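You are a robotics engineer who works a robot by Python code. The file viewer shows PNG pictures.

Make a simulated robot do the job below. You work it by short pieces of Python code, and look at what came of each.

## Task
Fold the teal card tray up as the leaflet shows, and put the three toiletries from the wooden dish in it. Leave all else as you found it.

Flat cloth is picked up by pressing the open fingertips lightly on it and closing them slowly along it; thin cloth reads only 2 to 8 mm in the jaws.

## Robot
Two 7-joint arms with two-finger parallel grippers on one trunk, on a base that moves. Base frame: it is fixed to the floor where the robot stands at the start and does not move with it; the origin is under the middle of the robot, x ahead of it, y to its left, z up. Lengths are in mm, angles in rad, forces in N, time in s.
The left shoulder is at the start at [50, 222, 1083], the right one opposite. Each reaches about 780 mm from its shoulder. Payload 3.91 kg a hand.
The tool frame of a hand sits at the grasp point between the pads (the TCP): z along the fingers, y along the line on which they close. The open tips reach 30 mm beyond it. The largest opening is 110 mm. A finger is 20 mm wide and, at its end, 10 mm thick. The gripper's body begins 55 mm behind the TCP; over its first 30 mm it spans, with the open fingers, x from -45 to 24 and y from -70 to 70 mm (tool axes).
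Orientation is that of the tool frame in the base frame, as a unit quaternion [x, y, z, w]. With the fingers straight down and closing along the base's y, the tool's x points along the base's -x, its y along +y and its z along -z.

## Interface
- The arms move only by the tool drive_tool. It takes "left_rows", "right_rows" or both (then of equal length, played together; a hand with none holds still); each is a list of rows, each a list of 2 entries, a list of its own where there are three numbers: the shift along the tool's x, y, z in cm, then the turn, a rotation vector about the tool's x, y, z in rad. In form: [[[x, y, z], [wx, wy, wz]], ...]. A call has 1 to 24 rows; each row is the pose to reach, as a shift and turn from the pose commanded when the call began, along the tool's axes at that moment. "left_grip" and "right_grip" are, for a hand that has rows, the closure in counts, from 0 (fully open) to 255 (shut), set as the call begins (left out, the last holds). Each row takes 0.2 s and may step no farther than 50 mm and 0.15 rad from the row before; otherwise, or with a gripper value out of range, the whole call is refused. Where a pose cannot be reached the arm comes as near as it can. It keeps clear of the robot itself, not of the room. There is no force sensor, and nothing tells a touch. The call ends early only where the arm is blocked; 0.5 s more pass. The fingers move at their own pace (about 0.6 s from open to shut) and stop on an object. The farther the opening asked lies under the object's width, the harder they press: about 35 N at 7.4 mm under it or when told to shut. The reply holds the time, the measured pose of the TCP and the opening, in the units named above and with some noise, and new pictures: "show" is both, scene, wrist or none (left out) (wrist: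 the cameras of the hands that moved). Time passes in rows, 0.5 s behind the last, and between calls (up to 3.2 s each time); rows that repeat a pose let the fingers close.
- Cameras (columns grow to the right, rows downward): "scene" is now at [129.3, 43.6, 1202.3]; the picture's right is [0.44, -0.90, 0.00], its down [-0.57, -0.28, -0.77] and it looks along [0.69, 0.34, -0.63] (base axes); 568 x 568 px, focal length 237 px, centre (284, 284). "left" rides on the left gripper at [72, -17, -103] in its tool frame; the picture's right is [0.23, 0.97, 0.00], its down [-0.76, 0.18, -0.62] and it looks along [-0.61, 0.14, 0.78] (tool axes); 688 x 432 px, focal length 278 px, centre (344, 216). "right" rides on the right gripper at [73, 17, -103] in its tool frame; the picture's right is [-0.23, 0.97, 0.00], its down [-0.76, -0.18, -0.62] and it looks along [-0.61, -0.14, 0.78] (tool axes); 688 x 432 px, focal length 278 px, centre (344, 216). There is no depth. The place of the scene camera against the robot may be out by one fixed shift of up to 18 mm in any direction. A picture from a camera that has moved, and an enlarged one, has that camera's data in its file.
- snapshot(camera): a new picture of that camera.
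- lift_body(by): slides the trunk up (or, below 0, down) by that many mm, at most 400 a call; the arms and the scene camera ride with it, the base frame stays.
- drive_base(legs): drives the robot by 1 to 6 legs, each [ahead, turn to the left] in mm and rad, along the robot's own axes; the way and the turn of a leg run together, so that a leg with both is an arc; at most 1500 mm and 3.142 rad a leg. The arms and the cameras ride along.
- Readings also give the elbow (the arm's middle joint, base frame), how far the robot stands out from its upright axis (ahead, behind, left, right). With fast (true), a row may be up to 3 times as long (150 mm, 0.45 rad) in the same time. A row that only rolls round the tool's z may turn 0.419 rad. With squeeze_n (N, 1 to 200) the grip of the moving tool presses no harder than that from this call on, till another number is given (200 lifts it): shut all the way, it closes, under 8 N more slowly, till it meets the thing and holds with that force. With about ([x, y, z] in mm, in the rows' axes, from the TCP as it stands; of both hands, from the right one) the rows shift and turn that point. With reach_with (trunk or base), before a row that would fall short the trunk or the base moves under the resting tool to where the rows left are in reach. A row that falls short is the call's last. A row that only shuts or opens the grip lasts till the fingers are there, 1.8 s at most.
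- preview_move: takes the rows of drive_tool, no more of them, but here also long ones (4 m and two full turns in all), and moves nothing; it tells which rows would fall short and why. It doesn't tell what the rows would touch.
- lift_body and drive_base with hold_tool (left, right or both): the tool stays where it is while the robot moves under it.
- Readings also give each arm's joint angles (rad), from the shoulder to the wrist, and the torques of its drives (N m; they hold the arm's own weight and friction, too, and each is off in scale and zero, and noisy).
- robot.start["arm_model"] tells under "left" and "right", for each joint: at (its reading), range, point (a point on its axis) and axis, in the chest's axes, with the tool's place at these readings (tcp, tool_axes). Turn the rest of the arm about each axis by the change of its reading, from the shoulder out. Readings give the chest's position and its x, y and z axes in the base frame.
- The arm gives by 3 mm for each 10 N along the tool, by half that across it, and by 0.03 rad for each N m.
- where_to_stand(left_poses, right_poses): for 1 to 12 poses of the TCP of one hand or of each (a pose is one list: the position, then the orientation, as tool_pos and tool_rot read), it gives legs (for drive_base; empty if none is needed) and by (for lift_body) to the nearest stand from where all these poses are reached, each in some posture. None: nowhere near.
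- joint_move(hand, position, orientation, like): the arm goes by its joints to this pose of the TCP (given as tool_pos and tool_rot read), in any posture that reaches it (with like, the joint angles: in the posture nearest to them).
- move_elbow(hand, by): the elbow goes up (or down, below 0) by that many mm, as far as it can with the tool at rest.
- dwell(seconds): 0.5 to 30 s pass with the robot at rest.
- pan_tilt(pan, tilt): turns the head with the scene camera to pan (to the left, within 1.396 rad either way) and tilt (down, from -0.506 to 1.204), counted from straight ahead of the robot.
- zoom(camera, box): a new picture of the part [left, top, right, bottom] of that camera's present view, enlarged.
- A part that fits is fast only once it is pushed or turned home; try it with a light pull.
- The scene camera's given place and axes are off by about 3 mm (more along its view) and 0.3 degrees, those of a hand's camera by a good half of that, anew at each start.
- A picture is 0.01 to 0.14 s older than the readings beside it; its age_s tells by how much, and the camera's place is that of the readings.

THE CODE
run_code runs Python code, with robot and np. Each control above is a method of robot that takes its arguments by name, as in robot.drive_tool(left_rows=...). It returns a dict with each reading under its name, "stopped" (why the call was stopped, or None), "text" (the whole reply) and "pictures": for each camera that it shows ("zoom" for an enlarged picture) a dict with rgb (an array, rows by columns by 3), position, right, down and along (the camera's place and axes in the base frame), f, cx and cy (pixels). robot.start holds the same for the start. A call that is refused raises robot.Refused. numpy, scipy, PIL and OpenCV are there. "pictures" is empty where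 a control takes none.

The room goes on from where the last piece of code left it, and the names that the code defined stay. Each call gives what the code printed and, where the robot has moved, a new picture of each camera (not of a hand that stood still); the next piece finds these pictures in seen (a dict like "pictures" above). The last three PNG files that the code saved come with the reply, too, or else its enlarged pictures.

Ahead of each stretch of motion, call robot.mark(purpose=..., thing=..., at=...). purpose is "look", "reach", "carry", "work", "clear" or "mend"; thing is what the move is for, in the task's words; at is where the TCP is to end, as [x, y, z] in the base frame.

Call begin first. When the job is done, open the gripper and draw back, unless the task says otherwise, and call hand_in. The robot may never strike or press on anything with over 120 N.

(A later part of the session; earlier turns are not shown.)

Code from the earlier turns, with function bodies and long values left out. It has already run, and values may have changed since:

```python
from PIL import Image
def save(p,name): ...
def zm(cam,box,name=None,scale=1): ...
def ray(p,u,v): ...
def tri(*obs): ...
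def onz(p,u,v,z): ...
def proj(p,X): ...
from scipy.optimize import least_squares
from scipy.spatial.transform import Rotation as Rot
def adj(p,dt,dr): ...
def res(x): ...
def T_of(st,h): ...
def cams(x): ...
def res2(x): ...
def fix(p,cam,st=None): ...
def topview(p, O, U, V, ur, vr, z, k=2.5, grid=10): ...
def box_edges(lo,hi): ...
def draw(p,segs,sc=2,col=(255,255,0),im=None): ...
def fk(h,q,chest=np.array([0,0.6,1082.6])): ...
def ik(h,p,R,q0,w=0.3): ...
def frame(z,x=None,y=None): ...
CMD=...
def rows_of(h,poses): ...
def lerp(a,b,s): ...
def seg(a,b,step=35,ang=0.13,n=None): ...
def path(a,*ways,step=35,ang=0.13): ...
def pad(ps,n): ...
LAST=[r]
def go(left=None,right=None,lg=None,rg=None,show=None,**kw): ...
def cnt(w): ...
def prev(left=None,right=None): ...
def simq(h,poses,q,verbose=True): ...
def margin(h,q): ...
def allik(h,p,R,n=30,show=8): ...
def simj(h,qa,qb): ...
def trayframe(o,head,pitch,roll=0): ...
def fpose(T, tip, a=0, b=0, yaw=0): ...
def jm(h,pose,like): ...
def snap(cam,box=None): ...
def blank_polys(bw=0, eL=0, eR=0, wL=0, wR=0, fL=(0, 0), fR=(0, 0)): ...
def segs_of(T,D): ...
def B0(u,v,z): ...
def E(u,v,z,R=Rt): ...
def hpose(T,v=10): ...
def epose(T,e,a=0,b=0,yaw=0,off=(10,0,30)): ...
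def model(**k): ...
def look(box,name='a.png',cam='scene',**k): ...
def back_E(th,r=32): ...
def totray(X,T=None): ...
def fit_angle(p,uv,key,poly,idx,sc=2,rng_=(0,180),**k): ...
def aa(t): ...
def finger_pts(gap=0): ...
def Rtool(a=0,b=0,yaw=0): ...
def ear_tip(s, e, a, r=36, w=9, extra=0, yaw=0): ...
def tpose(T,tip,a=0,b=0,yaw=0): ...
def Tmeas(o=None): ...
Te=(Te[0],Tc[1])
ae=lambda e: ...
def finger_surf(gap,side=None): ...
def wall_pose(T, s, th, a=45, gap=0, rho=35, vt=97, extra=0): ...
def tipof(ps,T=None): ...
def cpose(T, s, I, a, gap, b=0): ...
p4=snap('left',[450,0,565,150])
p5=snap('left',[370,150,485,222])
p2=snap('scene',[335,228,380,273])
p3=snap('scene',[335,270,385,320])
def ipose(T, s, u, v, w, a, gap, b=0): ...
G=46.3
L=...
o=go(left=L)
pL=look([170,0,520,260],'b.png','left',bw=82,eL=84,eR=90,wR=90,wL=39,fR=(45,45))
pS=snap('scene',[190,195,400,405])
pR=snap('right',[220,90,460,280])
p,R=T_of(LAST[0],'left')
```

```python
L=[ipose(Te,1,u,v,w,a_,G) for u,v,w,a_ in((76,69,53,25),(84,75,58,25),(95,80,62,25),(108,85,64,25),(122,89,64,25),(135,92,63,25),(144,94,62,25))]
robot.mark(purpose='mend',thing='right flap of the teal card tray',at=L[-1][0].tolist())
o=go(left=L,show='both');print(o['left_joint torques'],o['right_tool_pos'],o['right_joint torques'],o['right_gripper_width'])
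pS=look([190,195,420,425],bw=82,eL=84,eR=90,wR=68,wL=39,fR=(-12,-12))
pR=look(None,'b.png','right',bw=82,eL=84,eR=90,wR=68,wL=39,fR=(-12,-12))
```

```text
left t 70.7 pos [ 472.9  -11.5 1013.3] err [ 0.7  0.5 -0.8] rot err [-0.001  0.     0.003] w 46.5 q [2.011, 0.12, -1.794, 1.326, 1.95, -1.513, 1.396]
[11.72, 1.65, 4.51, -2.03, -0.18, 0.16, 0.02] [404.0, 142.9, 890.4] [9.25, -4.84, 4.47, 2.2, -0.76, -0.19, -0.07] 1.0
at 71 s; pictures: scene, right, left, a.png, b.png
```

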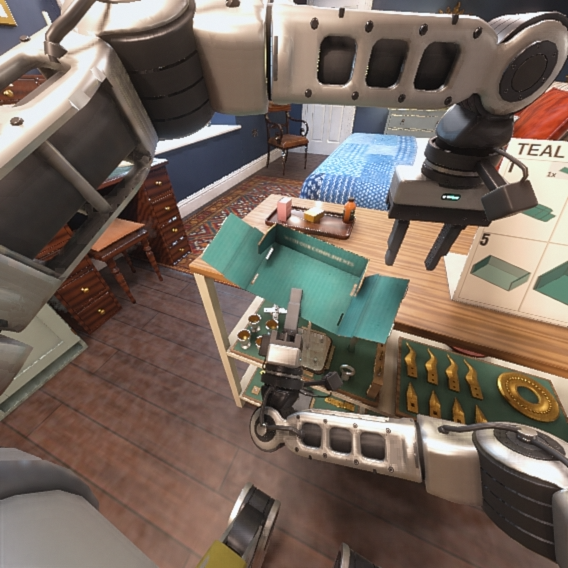

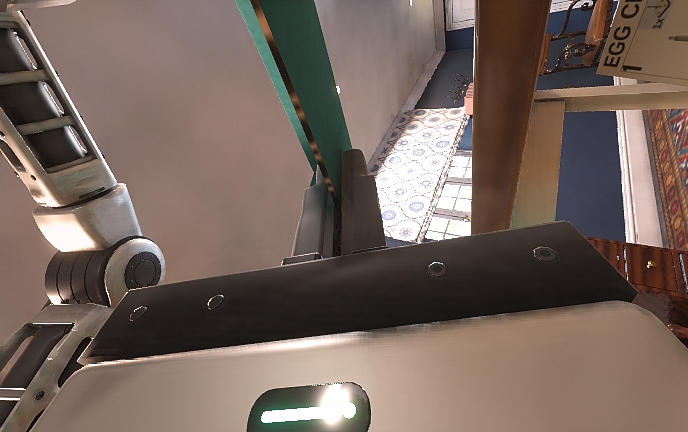

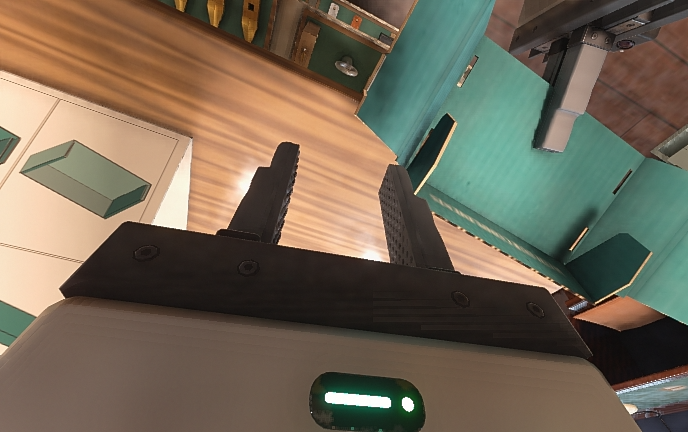

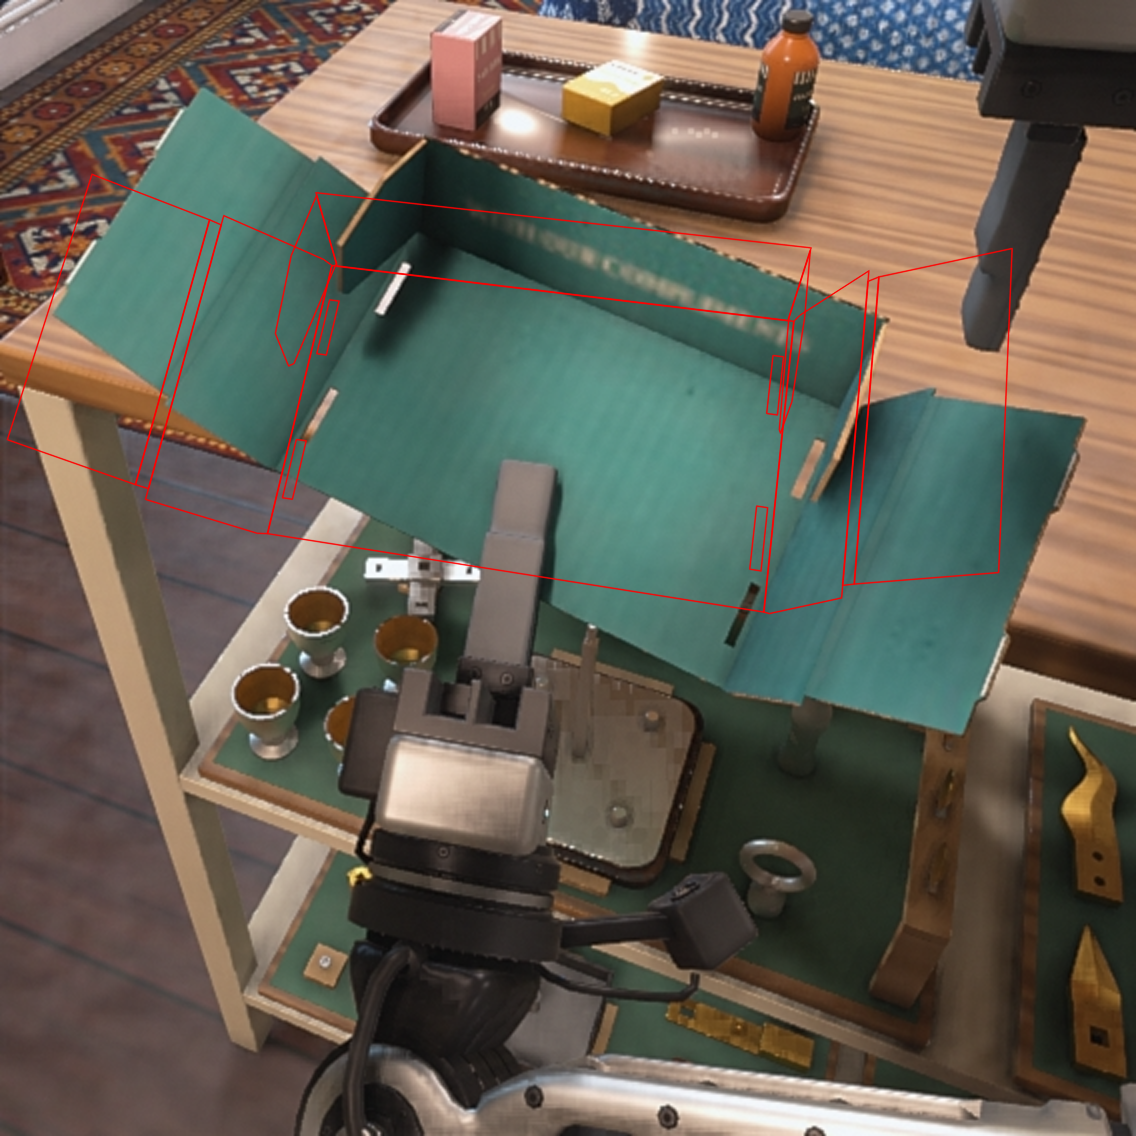

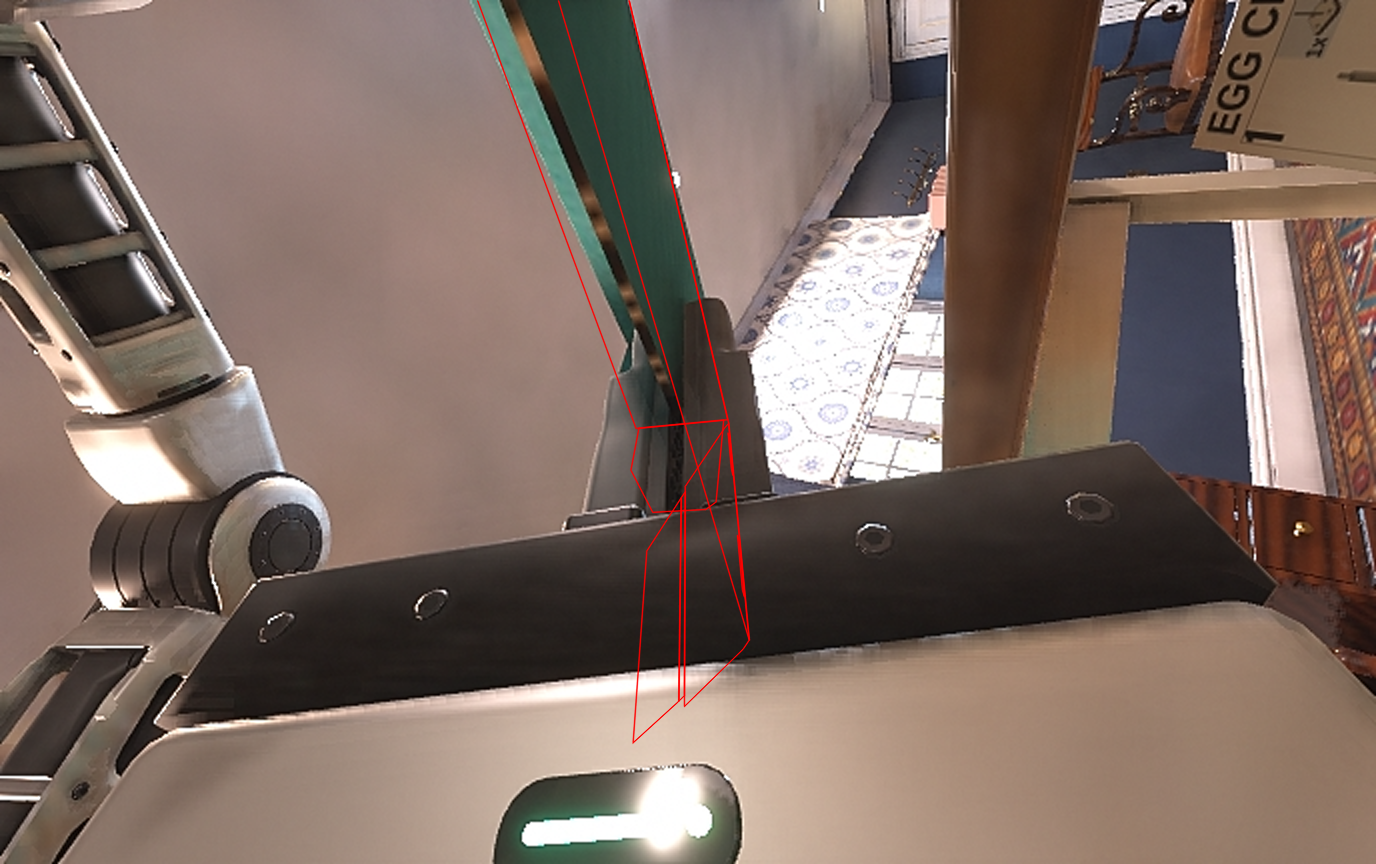

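```python
GRIP=[-1.1,-0.3,0.0]  # du, dv, yaw of the tray in the right jaws
def Tfrom(p,R,g):
    Rt=R@frame([0,1,0],y=[0,0,-1]).T
    return (p-Rt@np.array([0,10,-0.7])+Rt@np.array([g[0],g[1],0]),Rt@Rot.from_euler('z',g[2]).as_matrix())
def Tmeas(o=None): return Tfrom(*T_of(o or LAST[0],'right'),GRIP)
def getpt(D,poly,idx): return D[poly].mean(0) if idx is None else D[poly][idx]
def mk(v): return dict(bw=v['bw'],eL=v['eL'],eR=v['eR'],wL=v['wL'],wR=v['wR'],fL=(v['fL']/2,)*2,fR=(v['fR']/2,)*2)
def fitall(ob,v0,free,grip=True):
    def f(x):
        g=x[:3] if grip else GRIP;v=dict(v0);v.update(zip(free,x[3:]));D=model(**mk(v));T=Tfrom(*T_of(LAST[0],'right'),g)
        return np.concatenate([(proj(p,T[0]+T[1]@getpt(D,poly,idx))*sc-np.array(uv))/sc/p['f']*300 for p,sc,poly,idx,uv in ob]+[1e-3*(x[3:]-[v0[k] for k in free]),1e-4*(x[:3]-GRIP)])
    s=least_squares(f,np.array(list(GRIP)+[v0[k] for k in free],float));v=dict(v0);v.update(zip(free,s.x[3:].round(1)))
    print('grip',s.x[:3].round(3),v,'res',np.linalg.norm(s.fun[:2*len(ob)].reshape(-1,2),axis=1).round(1));return s.x[:3],v
pL=snap('left')
ob=[(pS,2,'base',0,(281,469)),(pS,2,'base',1,(728,691)),(pS,2,'slotL1',None,(393,289)),(pS,2,'slotL0',None,(320,414)),(pS,2,'slotR1',None,(808,468)),(pS,2,'slotR0',None,(742,614)),
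(pS,2,'back',3,(427,146)),(pS,2,'back',2,(884,324)),(pS,2,'earL',3,(343,250)),(pS,2,'flapL',2,(204,88)),(pS,2,'flapL',1,(56,316)),(pS,2,'wallL',3,(320,158)),
(pS,2,'wallR',3,(935,388)),(pS,2,'wallR',2,(801,703)),(pS,2,'flapR',2,(1084,418)),(pS,2,'flapR',1,(964,733)),(pS,2,'earR',3,(832,472)),
(pL,1,'flapR',2,(357,116)),(pL,1,'wallR',3,(400,163)),(pL,1,'earL',3,(650,251)),(pL,1,'earR',3,(455,122))]
g,S=fitall(ob,dict(bw=75,eL=84,eR=86,wL=39,wR=65,fL=0,fR=-35),['bw','eL','eR','wL','wR','fL','fR'])
GRIP=list(g)
pS=look([190,195,420,425],**mk(S));pL=look(None,'b.png','left',**mk(S))
```

```text
grip [-7.265 -2.398 -0.302] {'bw': np.float64(70.0), 'eL': np.float64(83.4), 'eR': np.float64(85.9), 'wL': np.float64(32.3), 'wR': np.float64(66.5), 'fL': np.float64(7.9), 'fR': np.float64(-30.5)} res [1.  0.9 0.4 0.6 0.9 0.8 1.3 1.2 0.7 0.3 0.6 0.2 0.3 1.  1.  1.8 1.7 1.7
 1.2 0.3 1.1]
at 71 s; pictures: a.png, b.png
```

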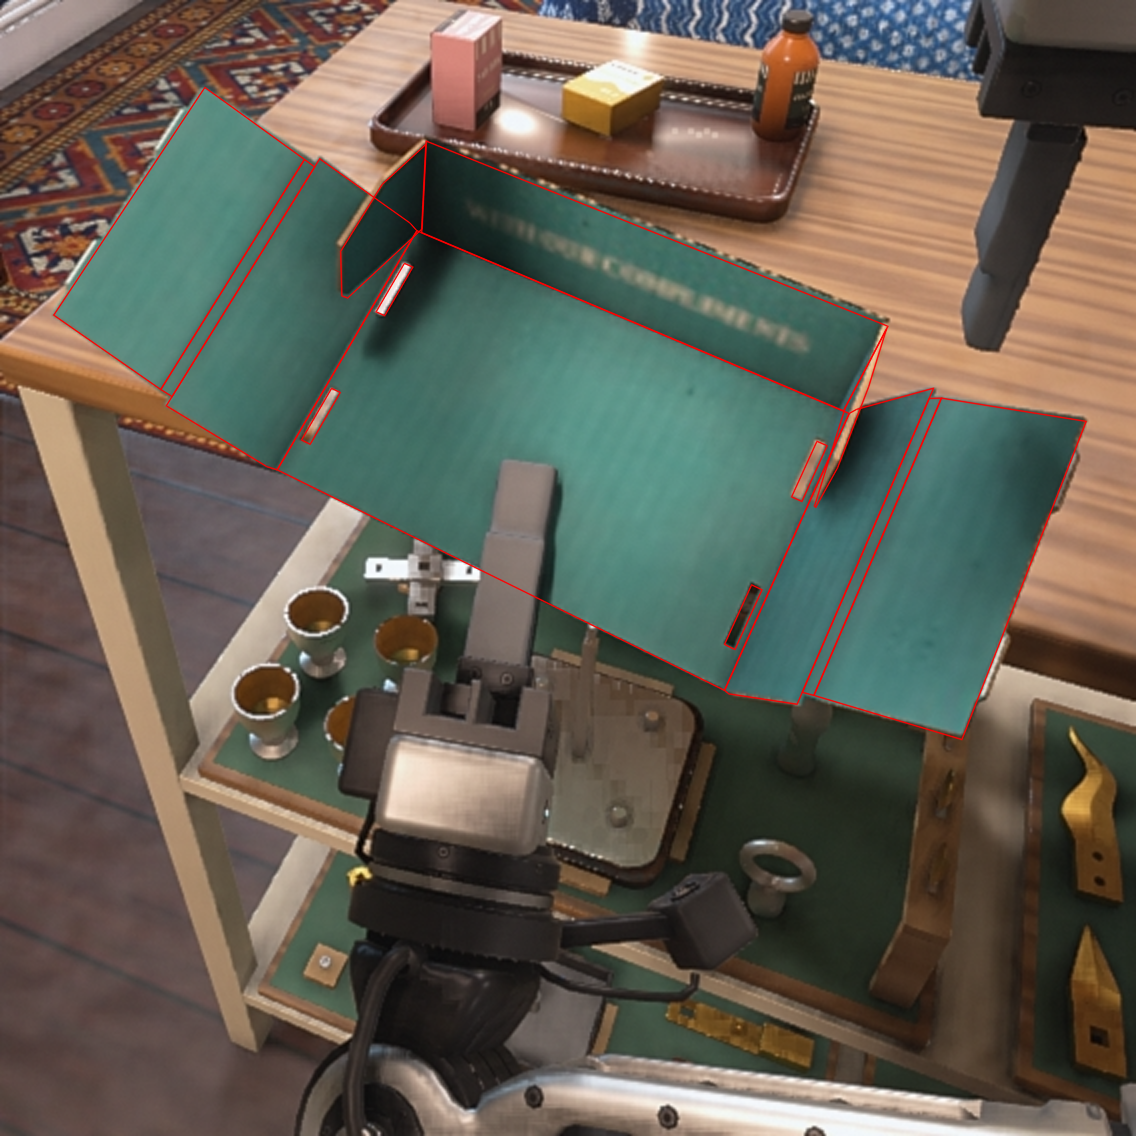

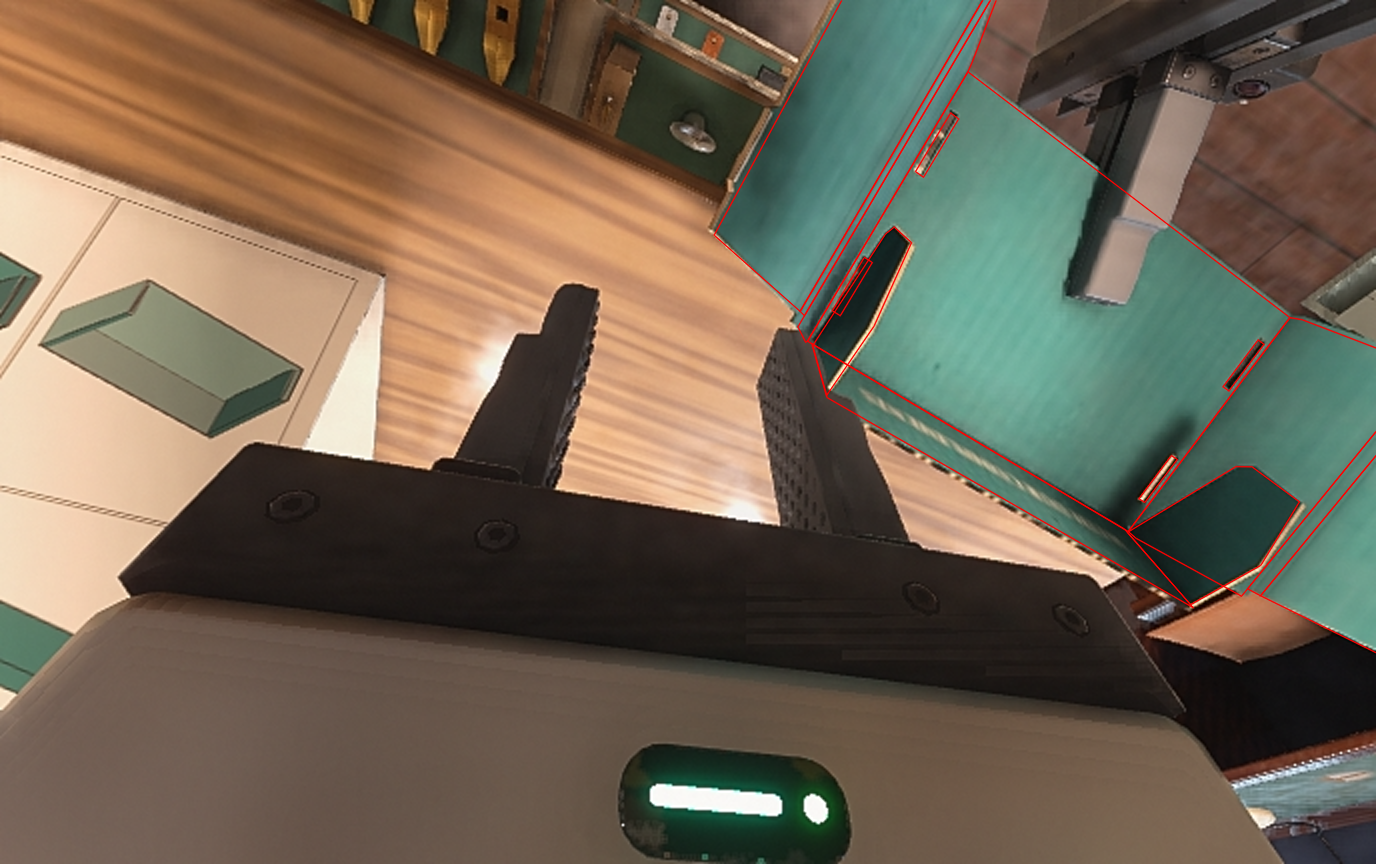

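```python
Te=Tmeas();print(Te[0],Te[1].round(3))
p,R=T_of(LAST[0],'left');print('I rear corner',totray(p+R@[-10,23,30],Te),'front',totray(p+R@[10,23,30],Te),'O',totray(p+R@[10,-23,30],Te), (Te[1].T@R).round(2))
# finger profile from the scene camera
c=proj(snap('scene'),p+R@[0,28,-8]);pz=snap('scene',[c[0]-32,c[1]-32,c[0]+32,c[1]+32])
sg=[(p+R@[10,23.2,z],p+R@[10,23.2+15,z]) for z in range(-50,31,10)]+[(p+R@[10,23.2+t,-50],p+R@[10,23.2+t,30]) for t in(0,10,15)]
Image.fromarray(draw(pz,sg)).save('a.png')
```

```text
[391.46032431 147.30516658 884.89300796] [[-0.021  0.877 -0.481]
 [-0.988 -0.091 -0.124]
 [-0.152  0.472  0.868]]
I rear corner [114.93464669 136.23472508  60.47985392] front [120.41170266 118.9222388   68.86315141] O [164.25017296 132.85673521  68.99854237] [[ 0.27 -0.95  0.13]
 [-0.87 -0.3  -0.4 ]
 [ 0.42 -0.   -0.91]]
at 71 s; pictures: a.png
```

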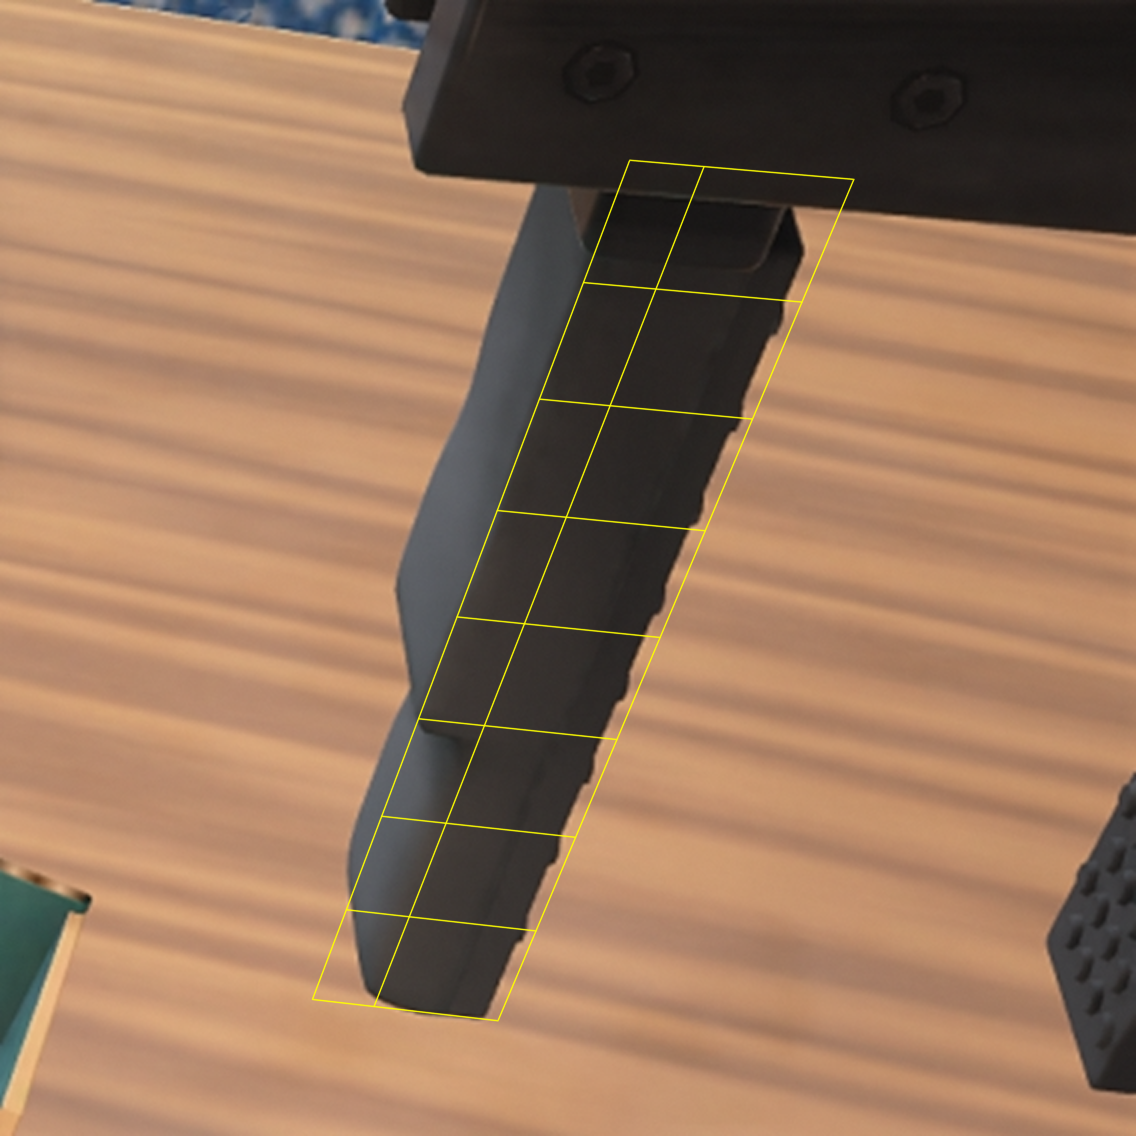

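```python
def hand_boxes(gap):
    Bx=[]
    for s in(-1,1):
        a,b=sorted((s*gap/2,s*(gap/2+10.5)));Bx.append(((-10,a,0),(10,b,30)))
        a,b=sorted((s*gap/2,s*(gap/2+15)));Bx.append(((-10.5,a,-55),(10.5,b,0)))
    Bx+=[((-22,-62,-101),(22,62,-55)),((-45,-30,-101),(-22,30,-60)),((62,-38,-132),(98,38,-95))]
    return Bx
def poly_samples(D,skip=()):
    out={}
    for k,Pl in D.items():
        if k.startswith('slot') or k in skip: continue
        c=Pl.mean(0);S_=[]
        for i in range(len(Pl)):
            a,b=Pl[i],Pl[(i+1)%len(Pl)];n=int(np.linalg.norm(b-a)/2)+2
            e=a+(b-a)*np.linspace(0,1,n)[:,None]
            for f in np.linspace(0,0.9,10):S_.append(e+(c-e)*f)
        out[k]=np.vstack(S_)
    return out
def clearance(poses,gap,T,state,h='left',skip=()):
    PS=poly_samples(model(**mk(state)),skip);prevp=CMD[h];res_=[]
    for ps in poses:
        best=(1e9,'')
        for s in(0.25,0.5,0.75,1):
            p,R=lerp(prevp,ps,s)
            for k,X in PS.items():
                Y=(T[0]+X@T[1].T-p)@R
                for lo,hi in hand_boxes(gap):
                    d=np.linalg.norm(np.maximum(0,np.maximum(np.array(lo)-Y,Y-np.array(hi))),axis=1).min()
                    if d<best[0]:best=(round(float(d),1),k)
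        res_.append(best);prevp=ps
    print(res_)
La=[epose(Te,e,a_,0,y_) for e,a_,y_ in(((108,135,60),25,11),((72,136,43),25,5),((53,128,32),25,0),((50,118,31),25,0),((50,112.5,31),25,0),((50,111,31),25,0))]
Lb=[epose(Te,e,a_) for e,a_ in(((54,124,32),25),((92,136,40),23),((138,136,50),20),((180,128,56),17),((197,100,59),14),((197,62,59),12))]+[ipose(Te,1,168,59,55,12,G)]
clearance(La+Lb,G,Te,S)
o=prev(left=La+Lb)
if 'every row' in o['text']:
    robot.mark(purpose='mend',thing='back wall of the teal card tray',at=Lb[-1][0].tolist())
    o=go(left=La+Lb)
    S['bw']=82
    pS=look([190,195,420,425],**mk(S));pL=look(None,'b.png','left',**mk(S))
```

```text
[(19.1, 'back'), (6.9, 'back'), (5.0, 'back'), (0.0, 'back'), (0.0, 'back'), (0.0, 'back'), (0.0, 'back'), (3.4, 'back'), (9.4, 'back'), (24.4, 'flapR'), (12.2, 'flapR'), (15.3, 'flapR'), (9.7, 'flapR')]
every row is in reach
Traceback (most recent call last):
  File "code50", line 39, in <module>
    o=go(left=La+Lb)
  File "code11", line 50, in go
    o=robot.drive_tool(**a);LAST[0]=o
Refused: row 1 steps farther than a row can; nothing moved
at 71 s; pictures: scene
```

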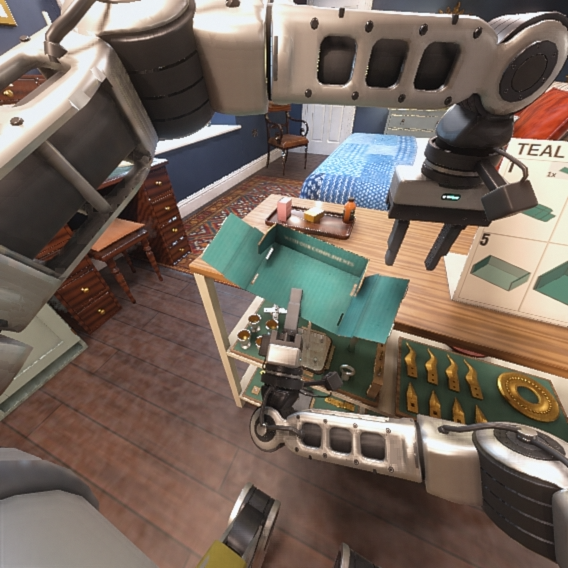

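```python
def fine(ps,h='left',step=48,ang=0.145):
    out=[];a=CMD[h]
    for b in ps: out+=seg(a,b,step,ang);a=b
    return out
Rg=epose(Te,(0,0,0),25)[1];c=CMD['left']
def at_e(e,R,off=(10,0,30)): return (Te[0]+Te[1]@np.array(e,float)-R@np.array(off,float),R)
La=[at_e(e,lerp(c,(c[0],Rg),s)[1]) for e,s in(((110,134,61),0.33),((74,136,45),0.66),((53,128,32),1))]+La[3:]
L=fine(La+Lb);S['bw']=70;clearance(L,G,Te,S)
o=prev(left=L)
if 'every row' in o['text']:
    robot.mark(purpose='mend',thing='back wall of the teal card tray',at=Lb[-1][0].tolist())
    o=go(left=L)
    S['bw']=82
    pS=look([190,195,420,425],**mk(S));pL=look(None,'b.png','left',**mk(S))
```

```text
[(16.6, 'back'), (6.3, 'back'), (4.9, 'back'), (0.0, 'back'), (0.0, 'back'), (0.0, 'back'), (0.0, 'back'), (3.4, 'back'), (9.4, 'back'), (24.4, 'flapR'), (12.2, 'flapR'), (15.3, 'flapR'), (9.7, 'flapR')]
every row is in reach
left t 73.7 pos [395.1 -55.5 956.1] err [ 0.5  1.8 -0.9] rot err [-0.006 -0.001 -0.002] w 46.5 q [2.056, -0.03, -1.862, 1.667, 1.749, -1.398, 1.574]
at 74 s; pictures: scene, left, a.png, b.png
```

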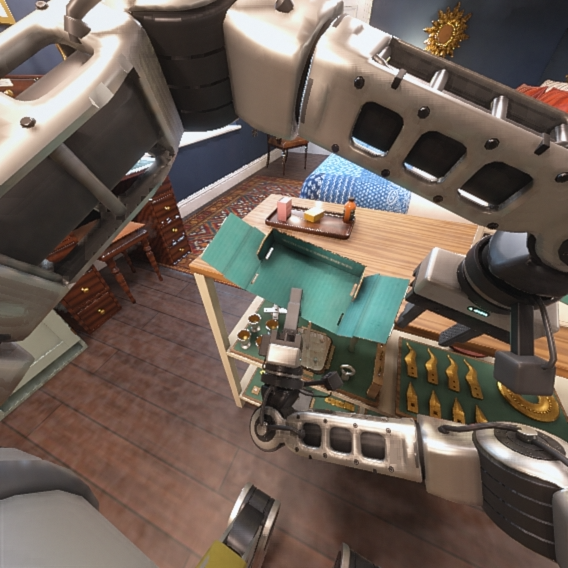

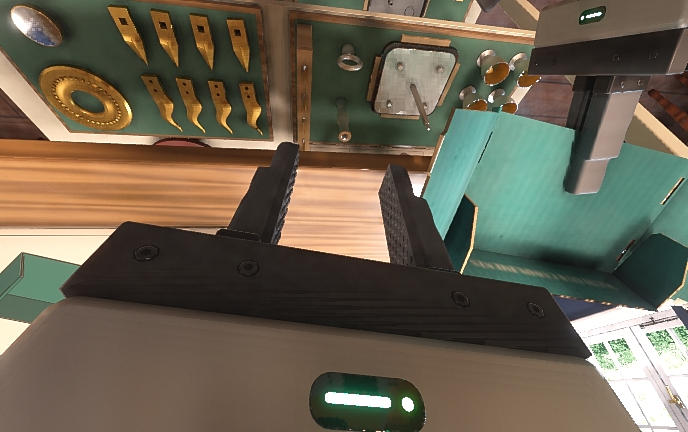

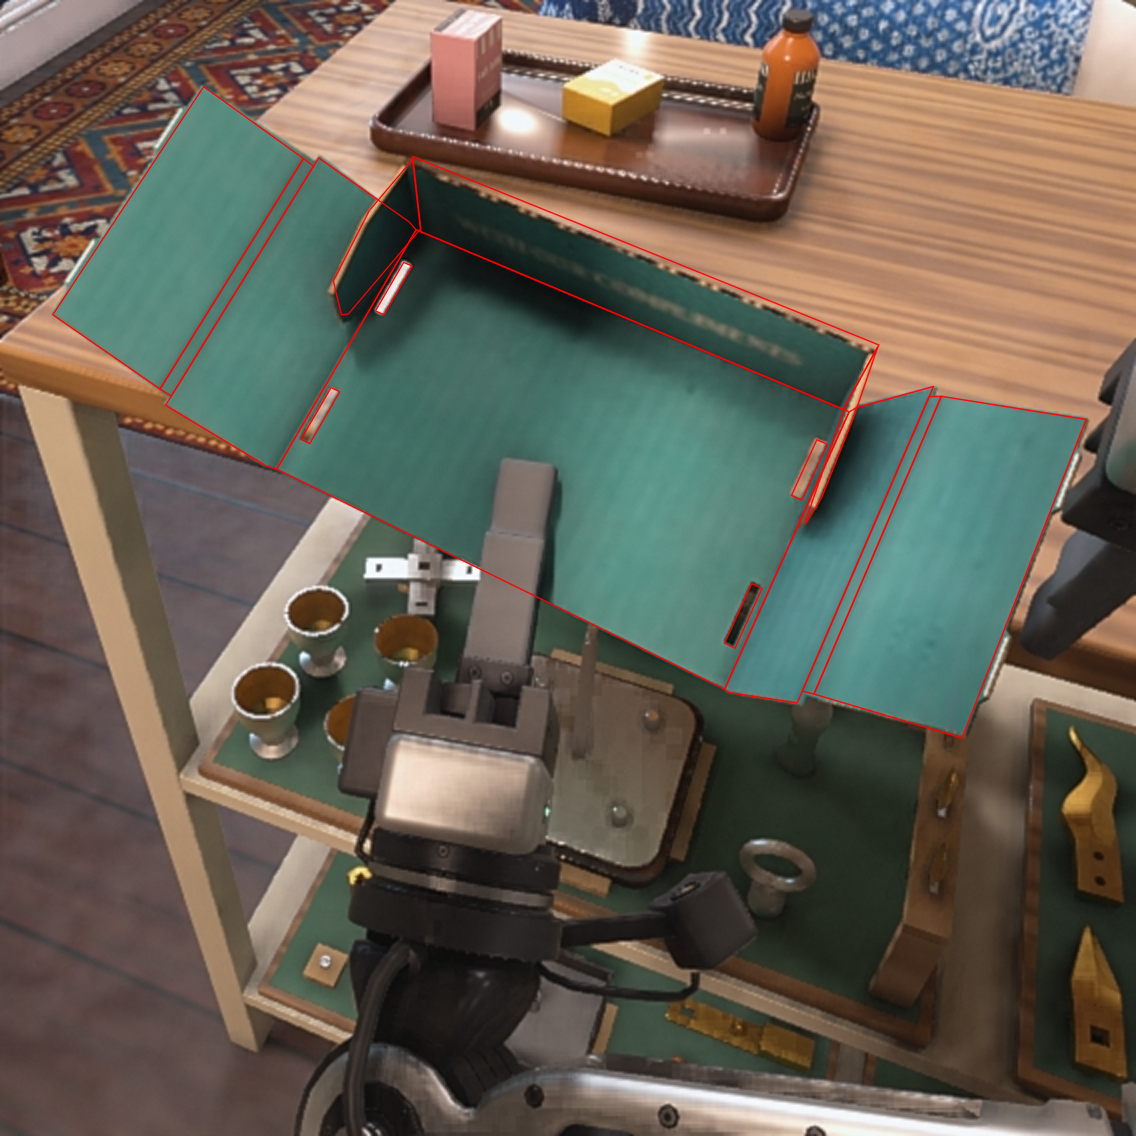

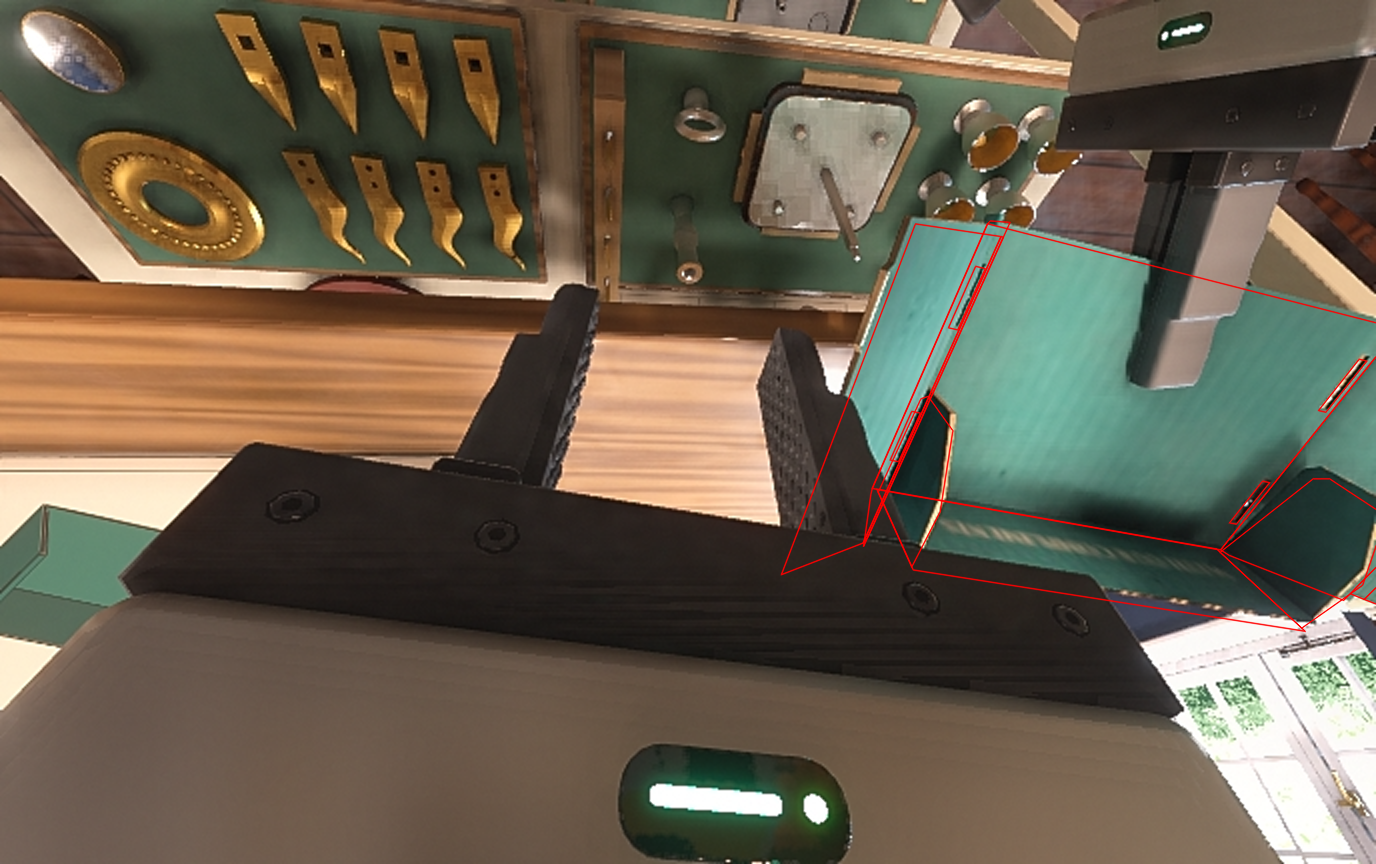

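```python
L=[ipose(Te,1,u,59,w,12,G) for u,w in((159,56),(149,64),(138,71),(123,77),(107,79),(93,77),(82,72),(76,66))]
robot.mark(purpose='work',thing='right flap of the teal card tray',at=L[-1][0].tolist())
o=go(left=L);print(o['left_joint torques'],o['right_tool_pos'],o['right_joint torques'],o['right_gripper_width'])
S.update(bw=85,wR=88,fR=55,eR=88)
pS=look([270,225,420,375],**mk(S));pL=look([200,0,600,260],'b.png','left',**mk(S))
```

```text
left t 75.7 pos [390.8  31.9 979.9] err [-0.4 -0.3 -0.7] rot err [-0.004  0.005 -0.002] w 46.3 q [2.135, 0.271, -1.868, 1.923, 1.751, -1.414, 1.524]
[9.12, 2.33, 3.52, -1.94, -0.42, -0.19, -0.02] [404.1, 143.4, 890.1] [9.2, -3.68, 3.94, 2.13, -1.0, -0.52, -0.1] 1.0
at 76 s; pictures: scene, left, a.png, b.png
```

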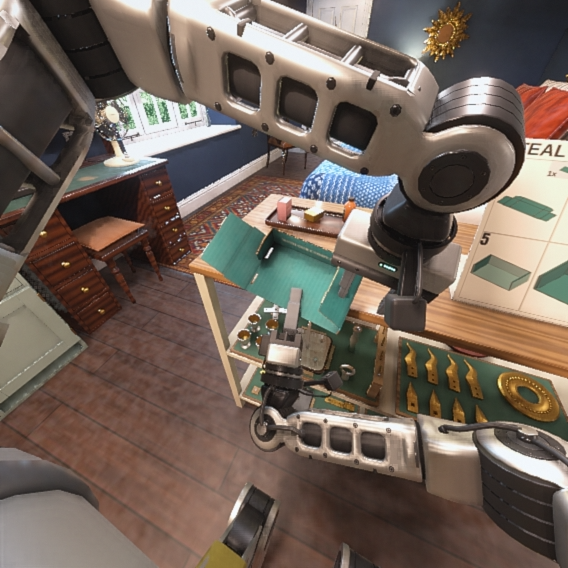

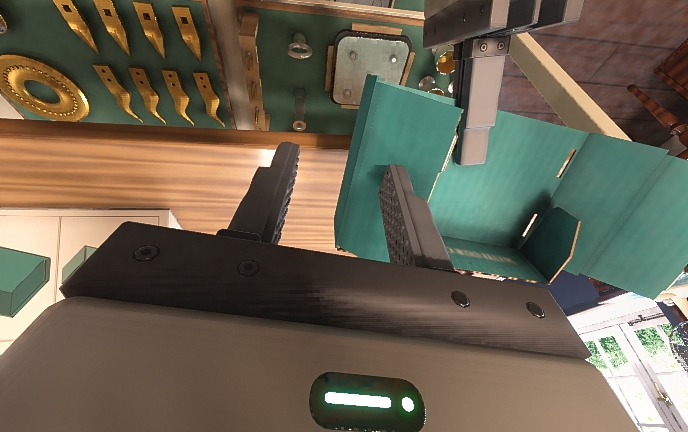

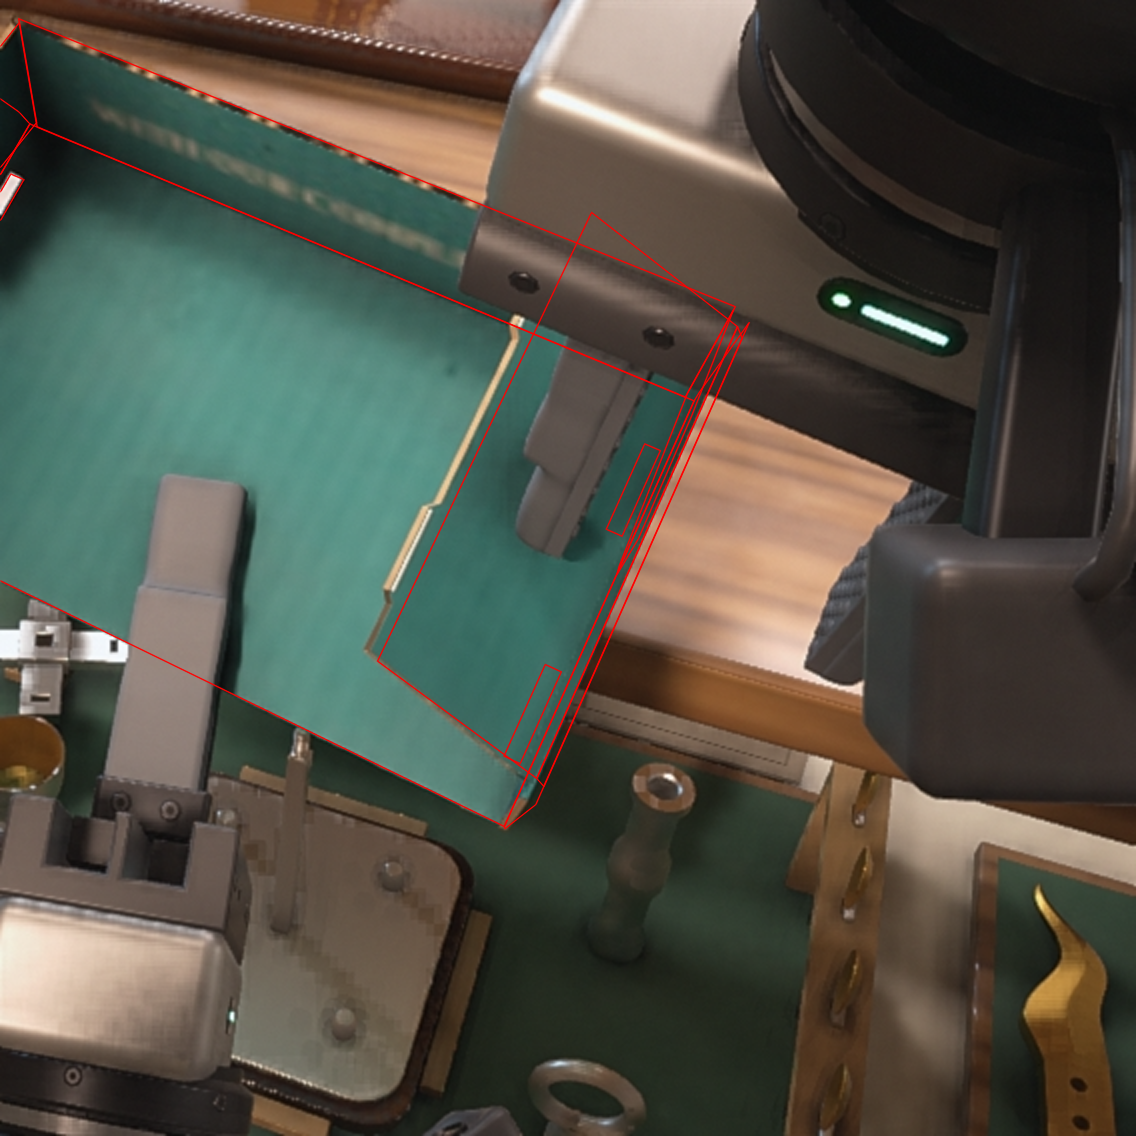

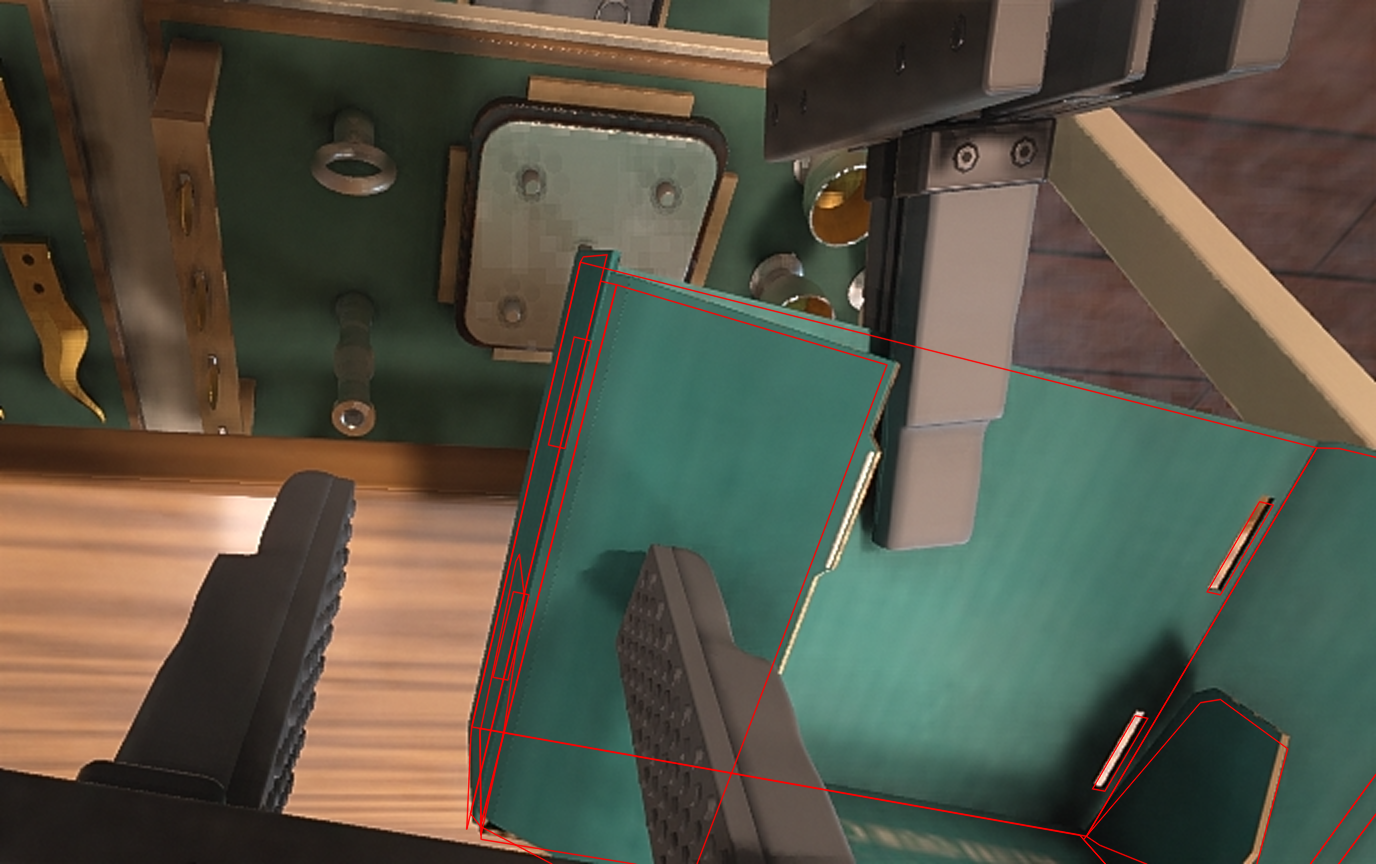

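```python
L=[ipose(Te,1,u,59,w,12,G) for u,w in((72,58),(70,50),(68.5,43),(68.5,36))]
robot.mark(purpose='work',thing='right flap of the teal card tray',at=L[-1][0].tolist())
o=go(left=L);print(o['left_joint torques'],o['right_tool_pos'],o['right_joint torques'],o['right_gripper_width'])
S.update(bw=85,wR=90,fR=125,eR=90)
pS=look([290,240,400,350],**mk(S));pL=look([240,30,560,260],'b.png','left',**mk(S))
```

```text
left t 77.0 pos [405.   44.9 955.3] err [-0.8  1.5 -0.4] rot err [-0.002  0.003 -0.001] w 46.5 q [2.084, 0.297, -1.918, 1.923, 1.679, -1.375, 1.508]
[9.63, 0.76, 3.88, -2.43, -0.26, -0.08, 0.04] [403.5, 143.1, 887.7] [9.65, -3.98, 5.02, 2.77, -1.16, -0.43, -0.27] 1.0
at 77 s; pictures: scene, left, a.png, b.png
```

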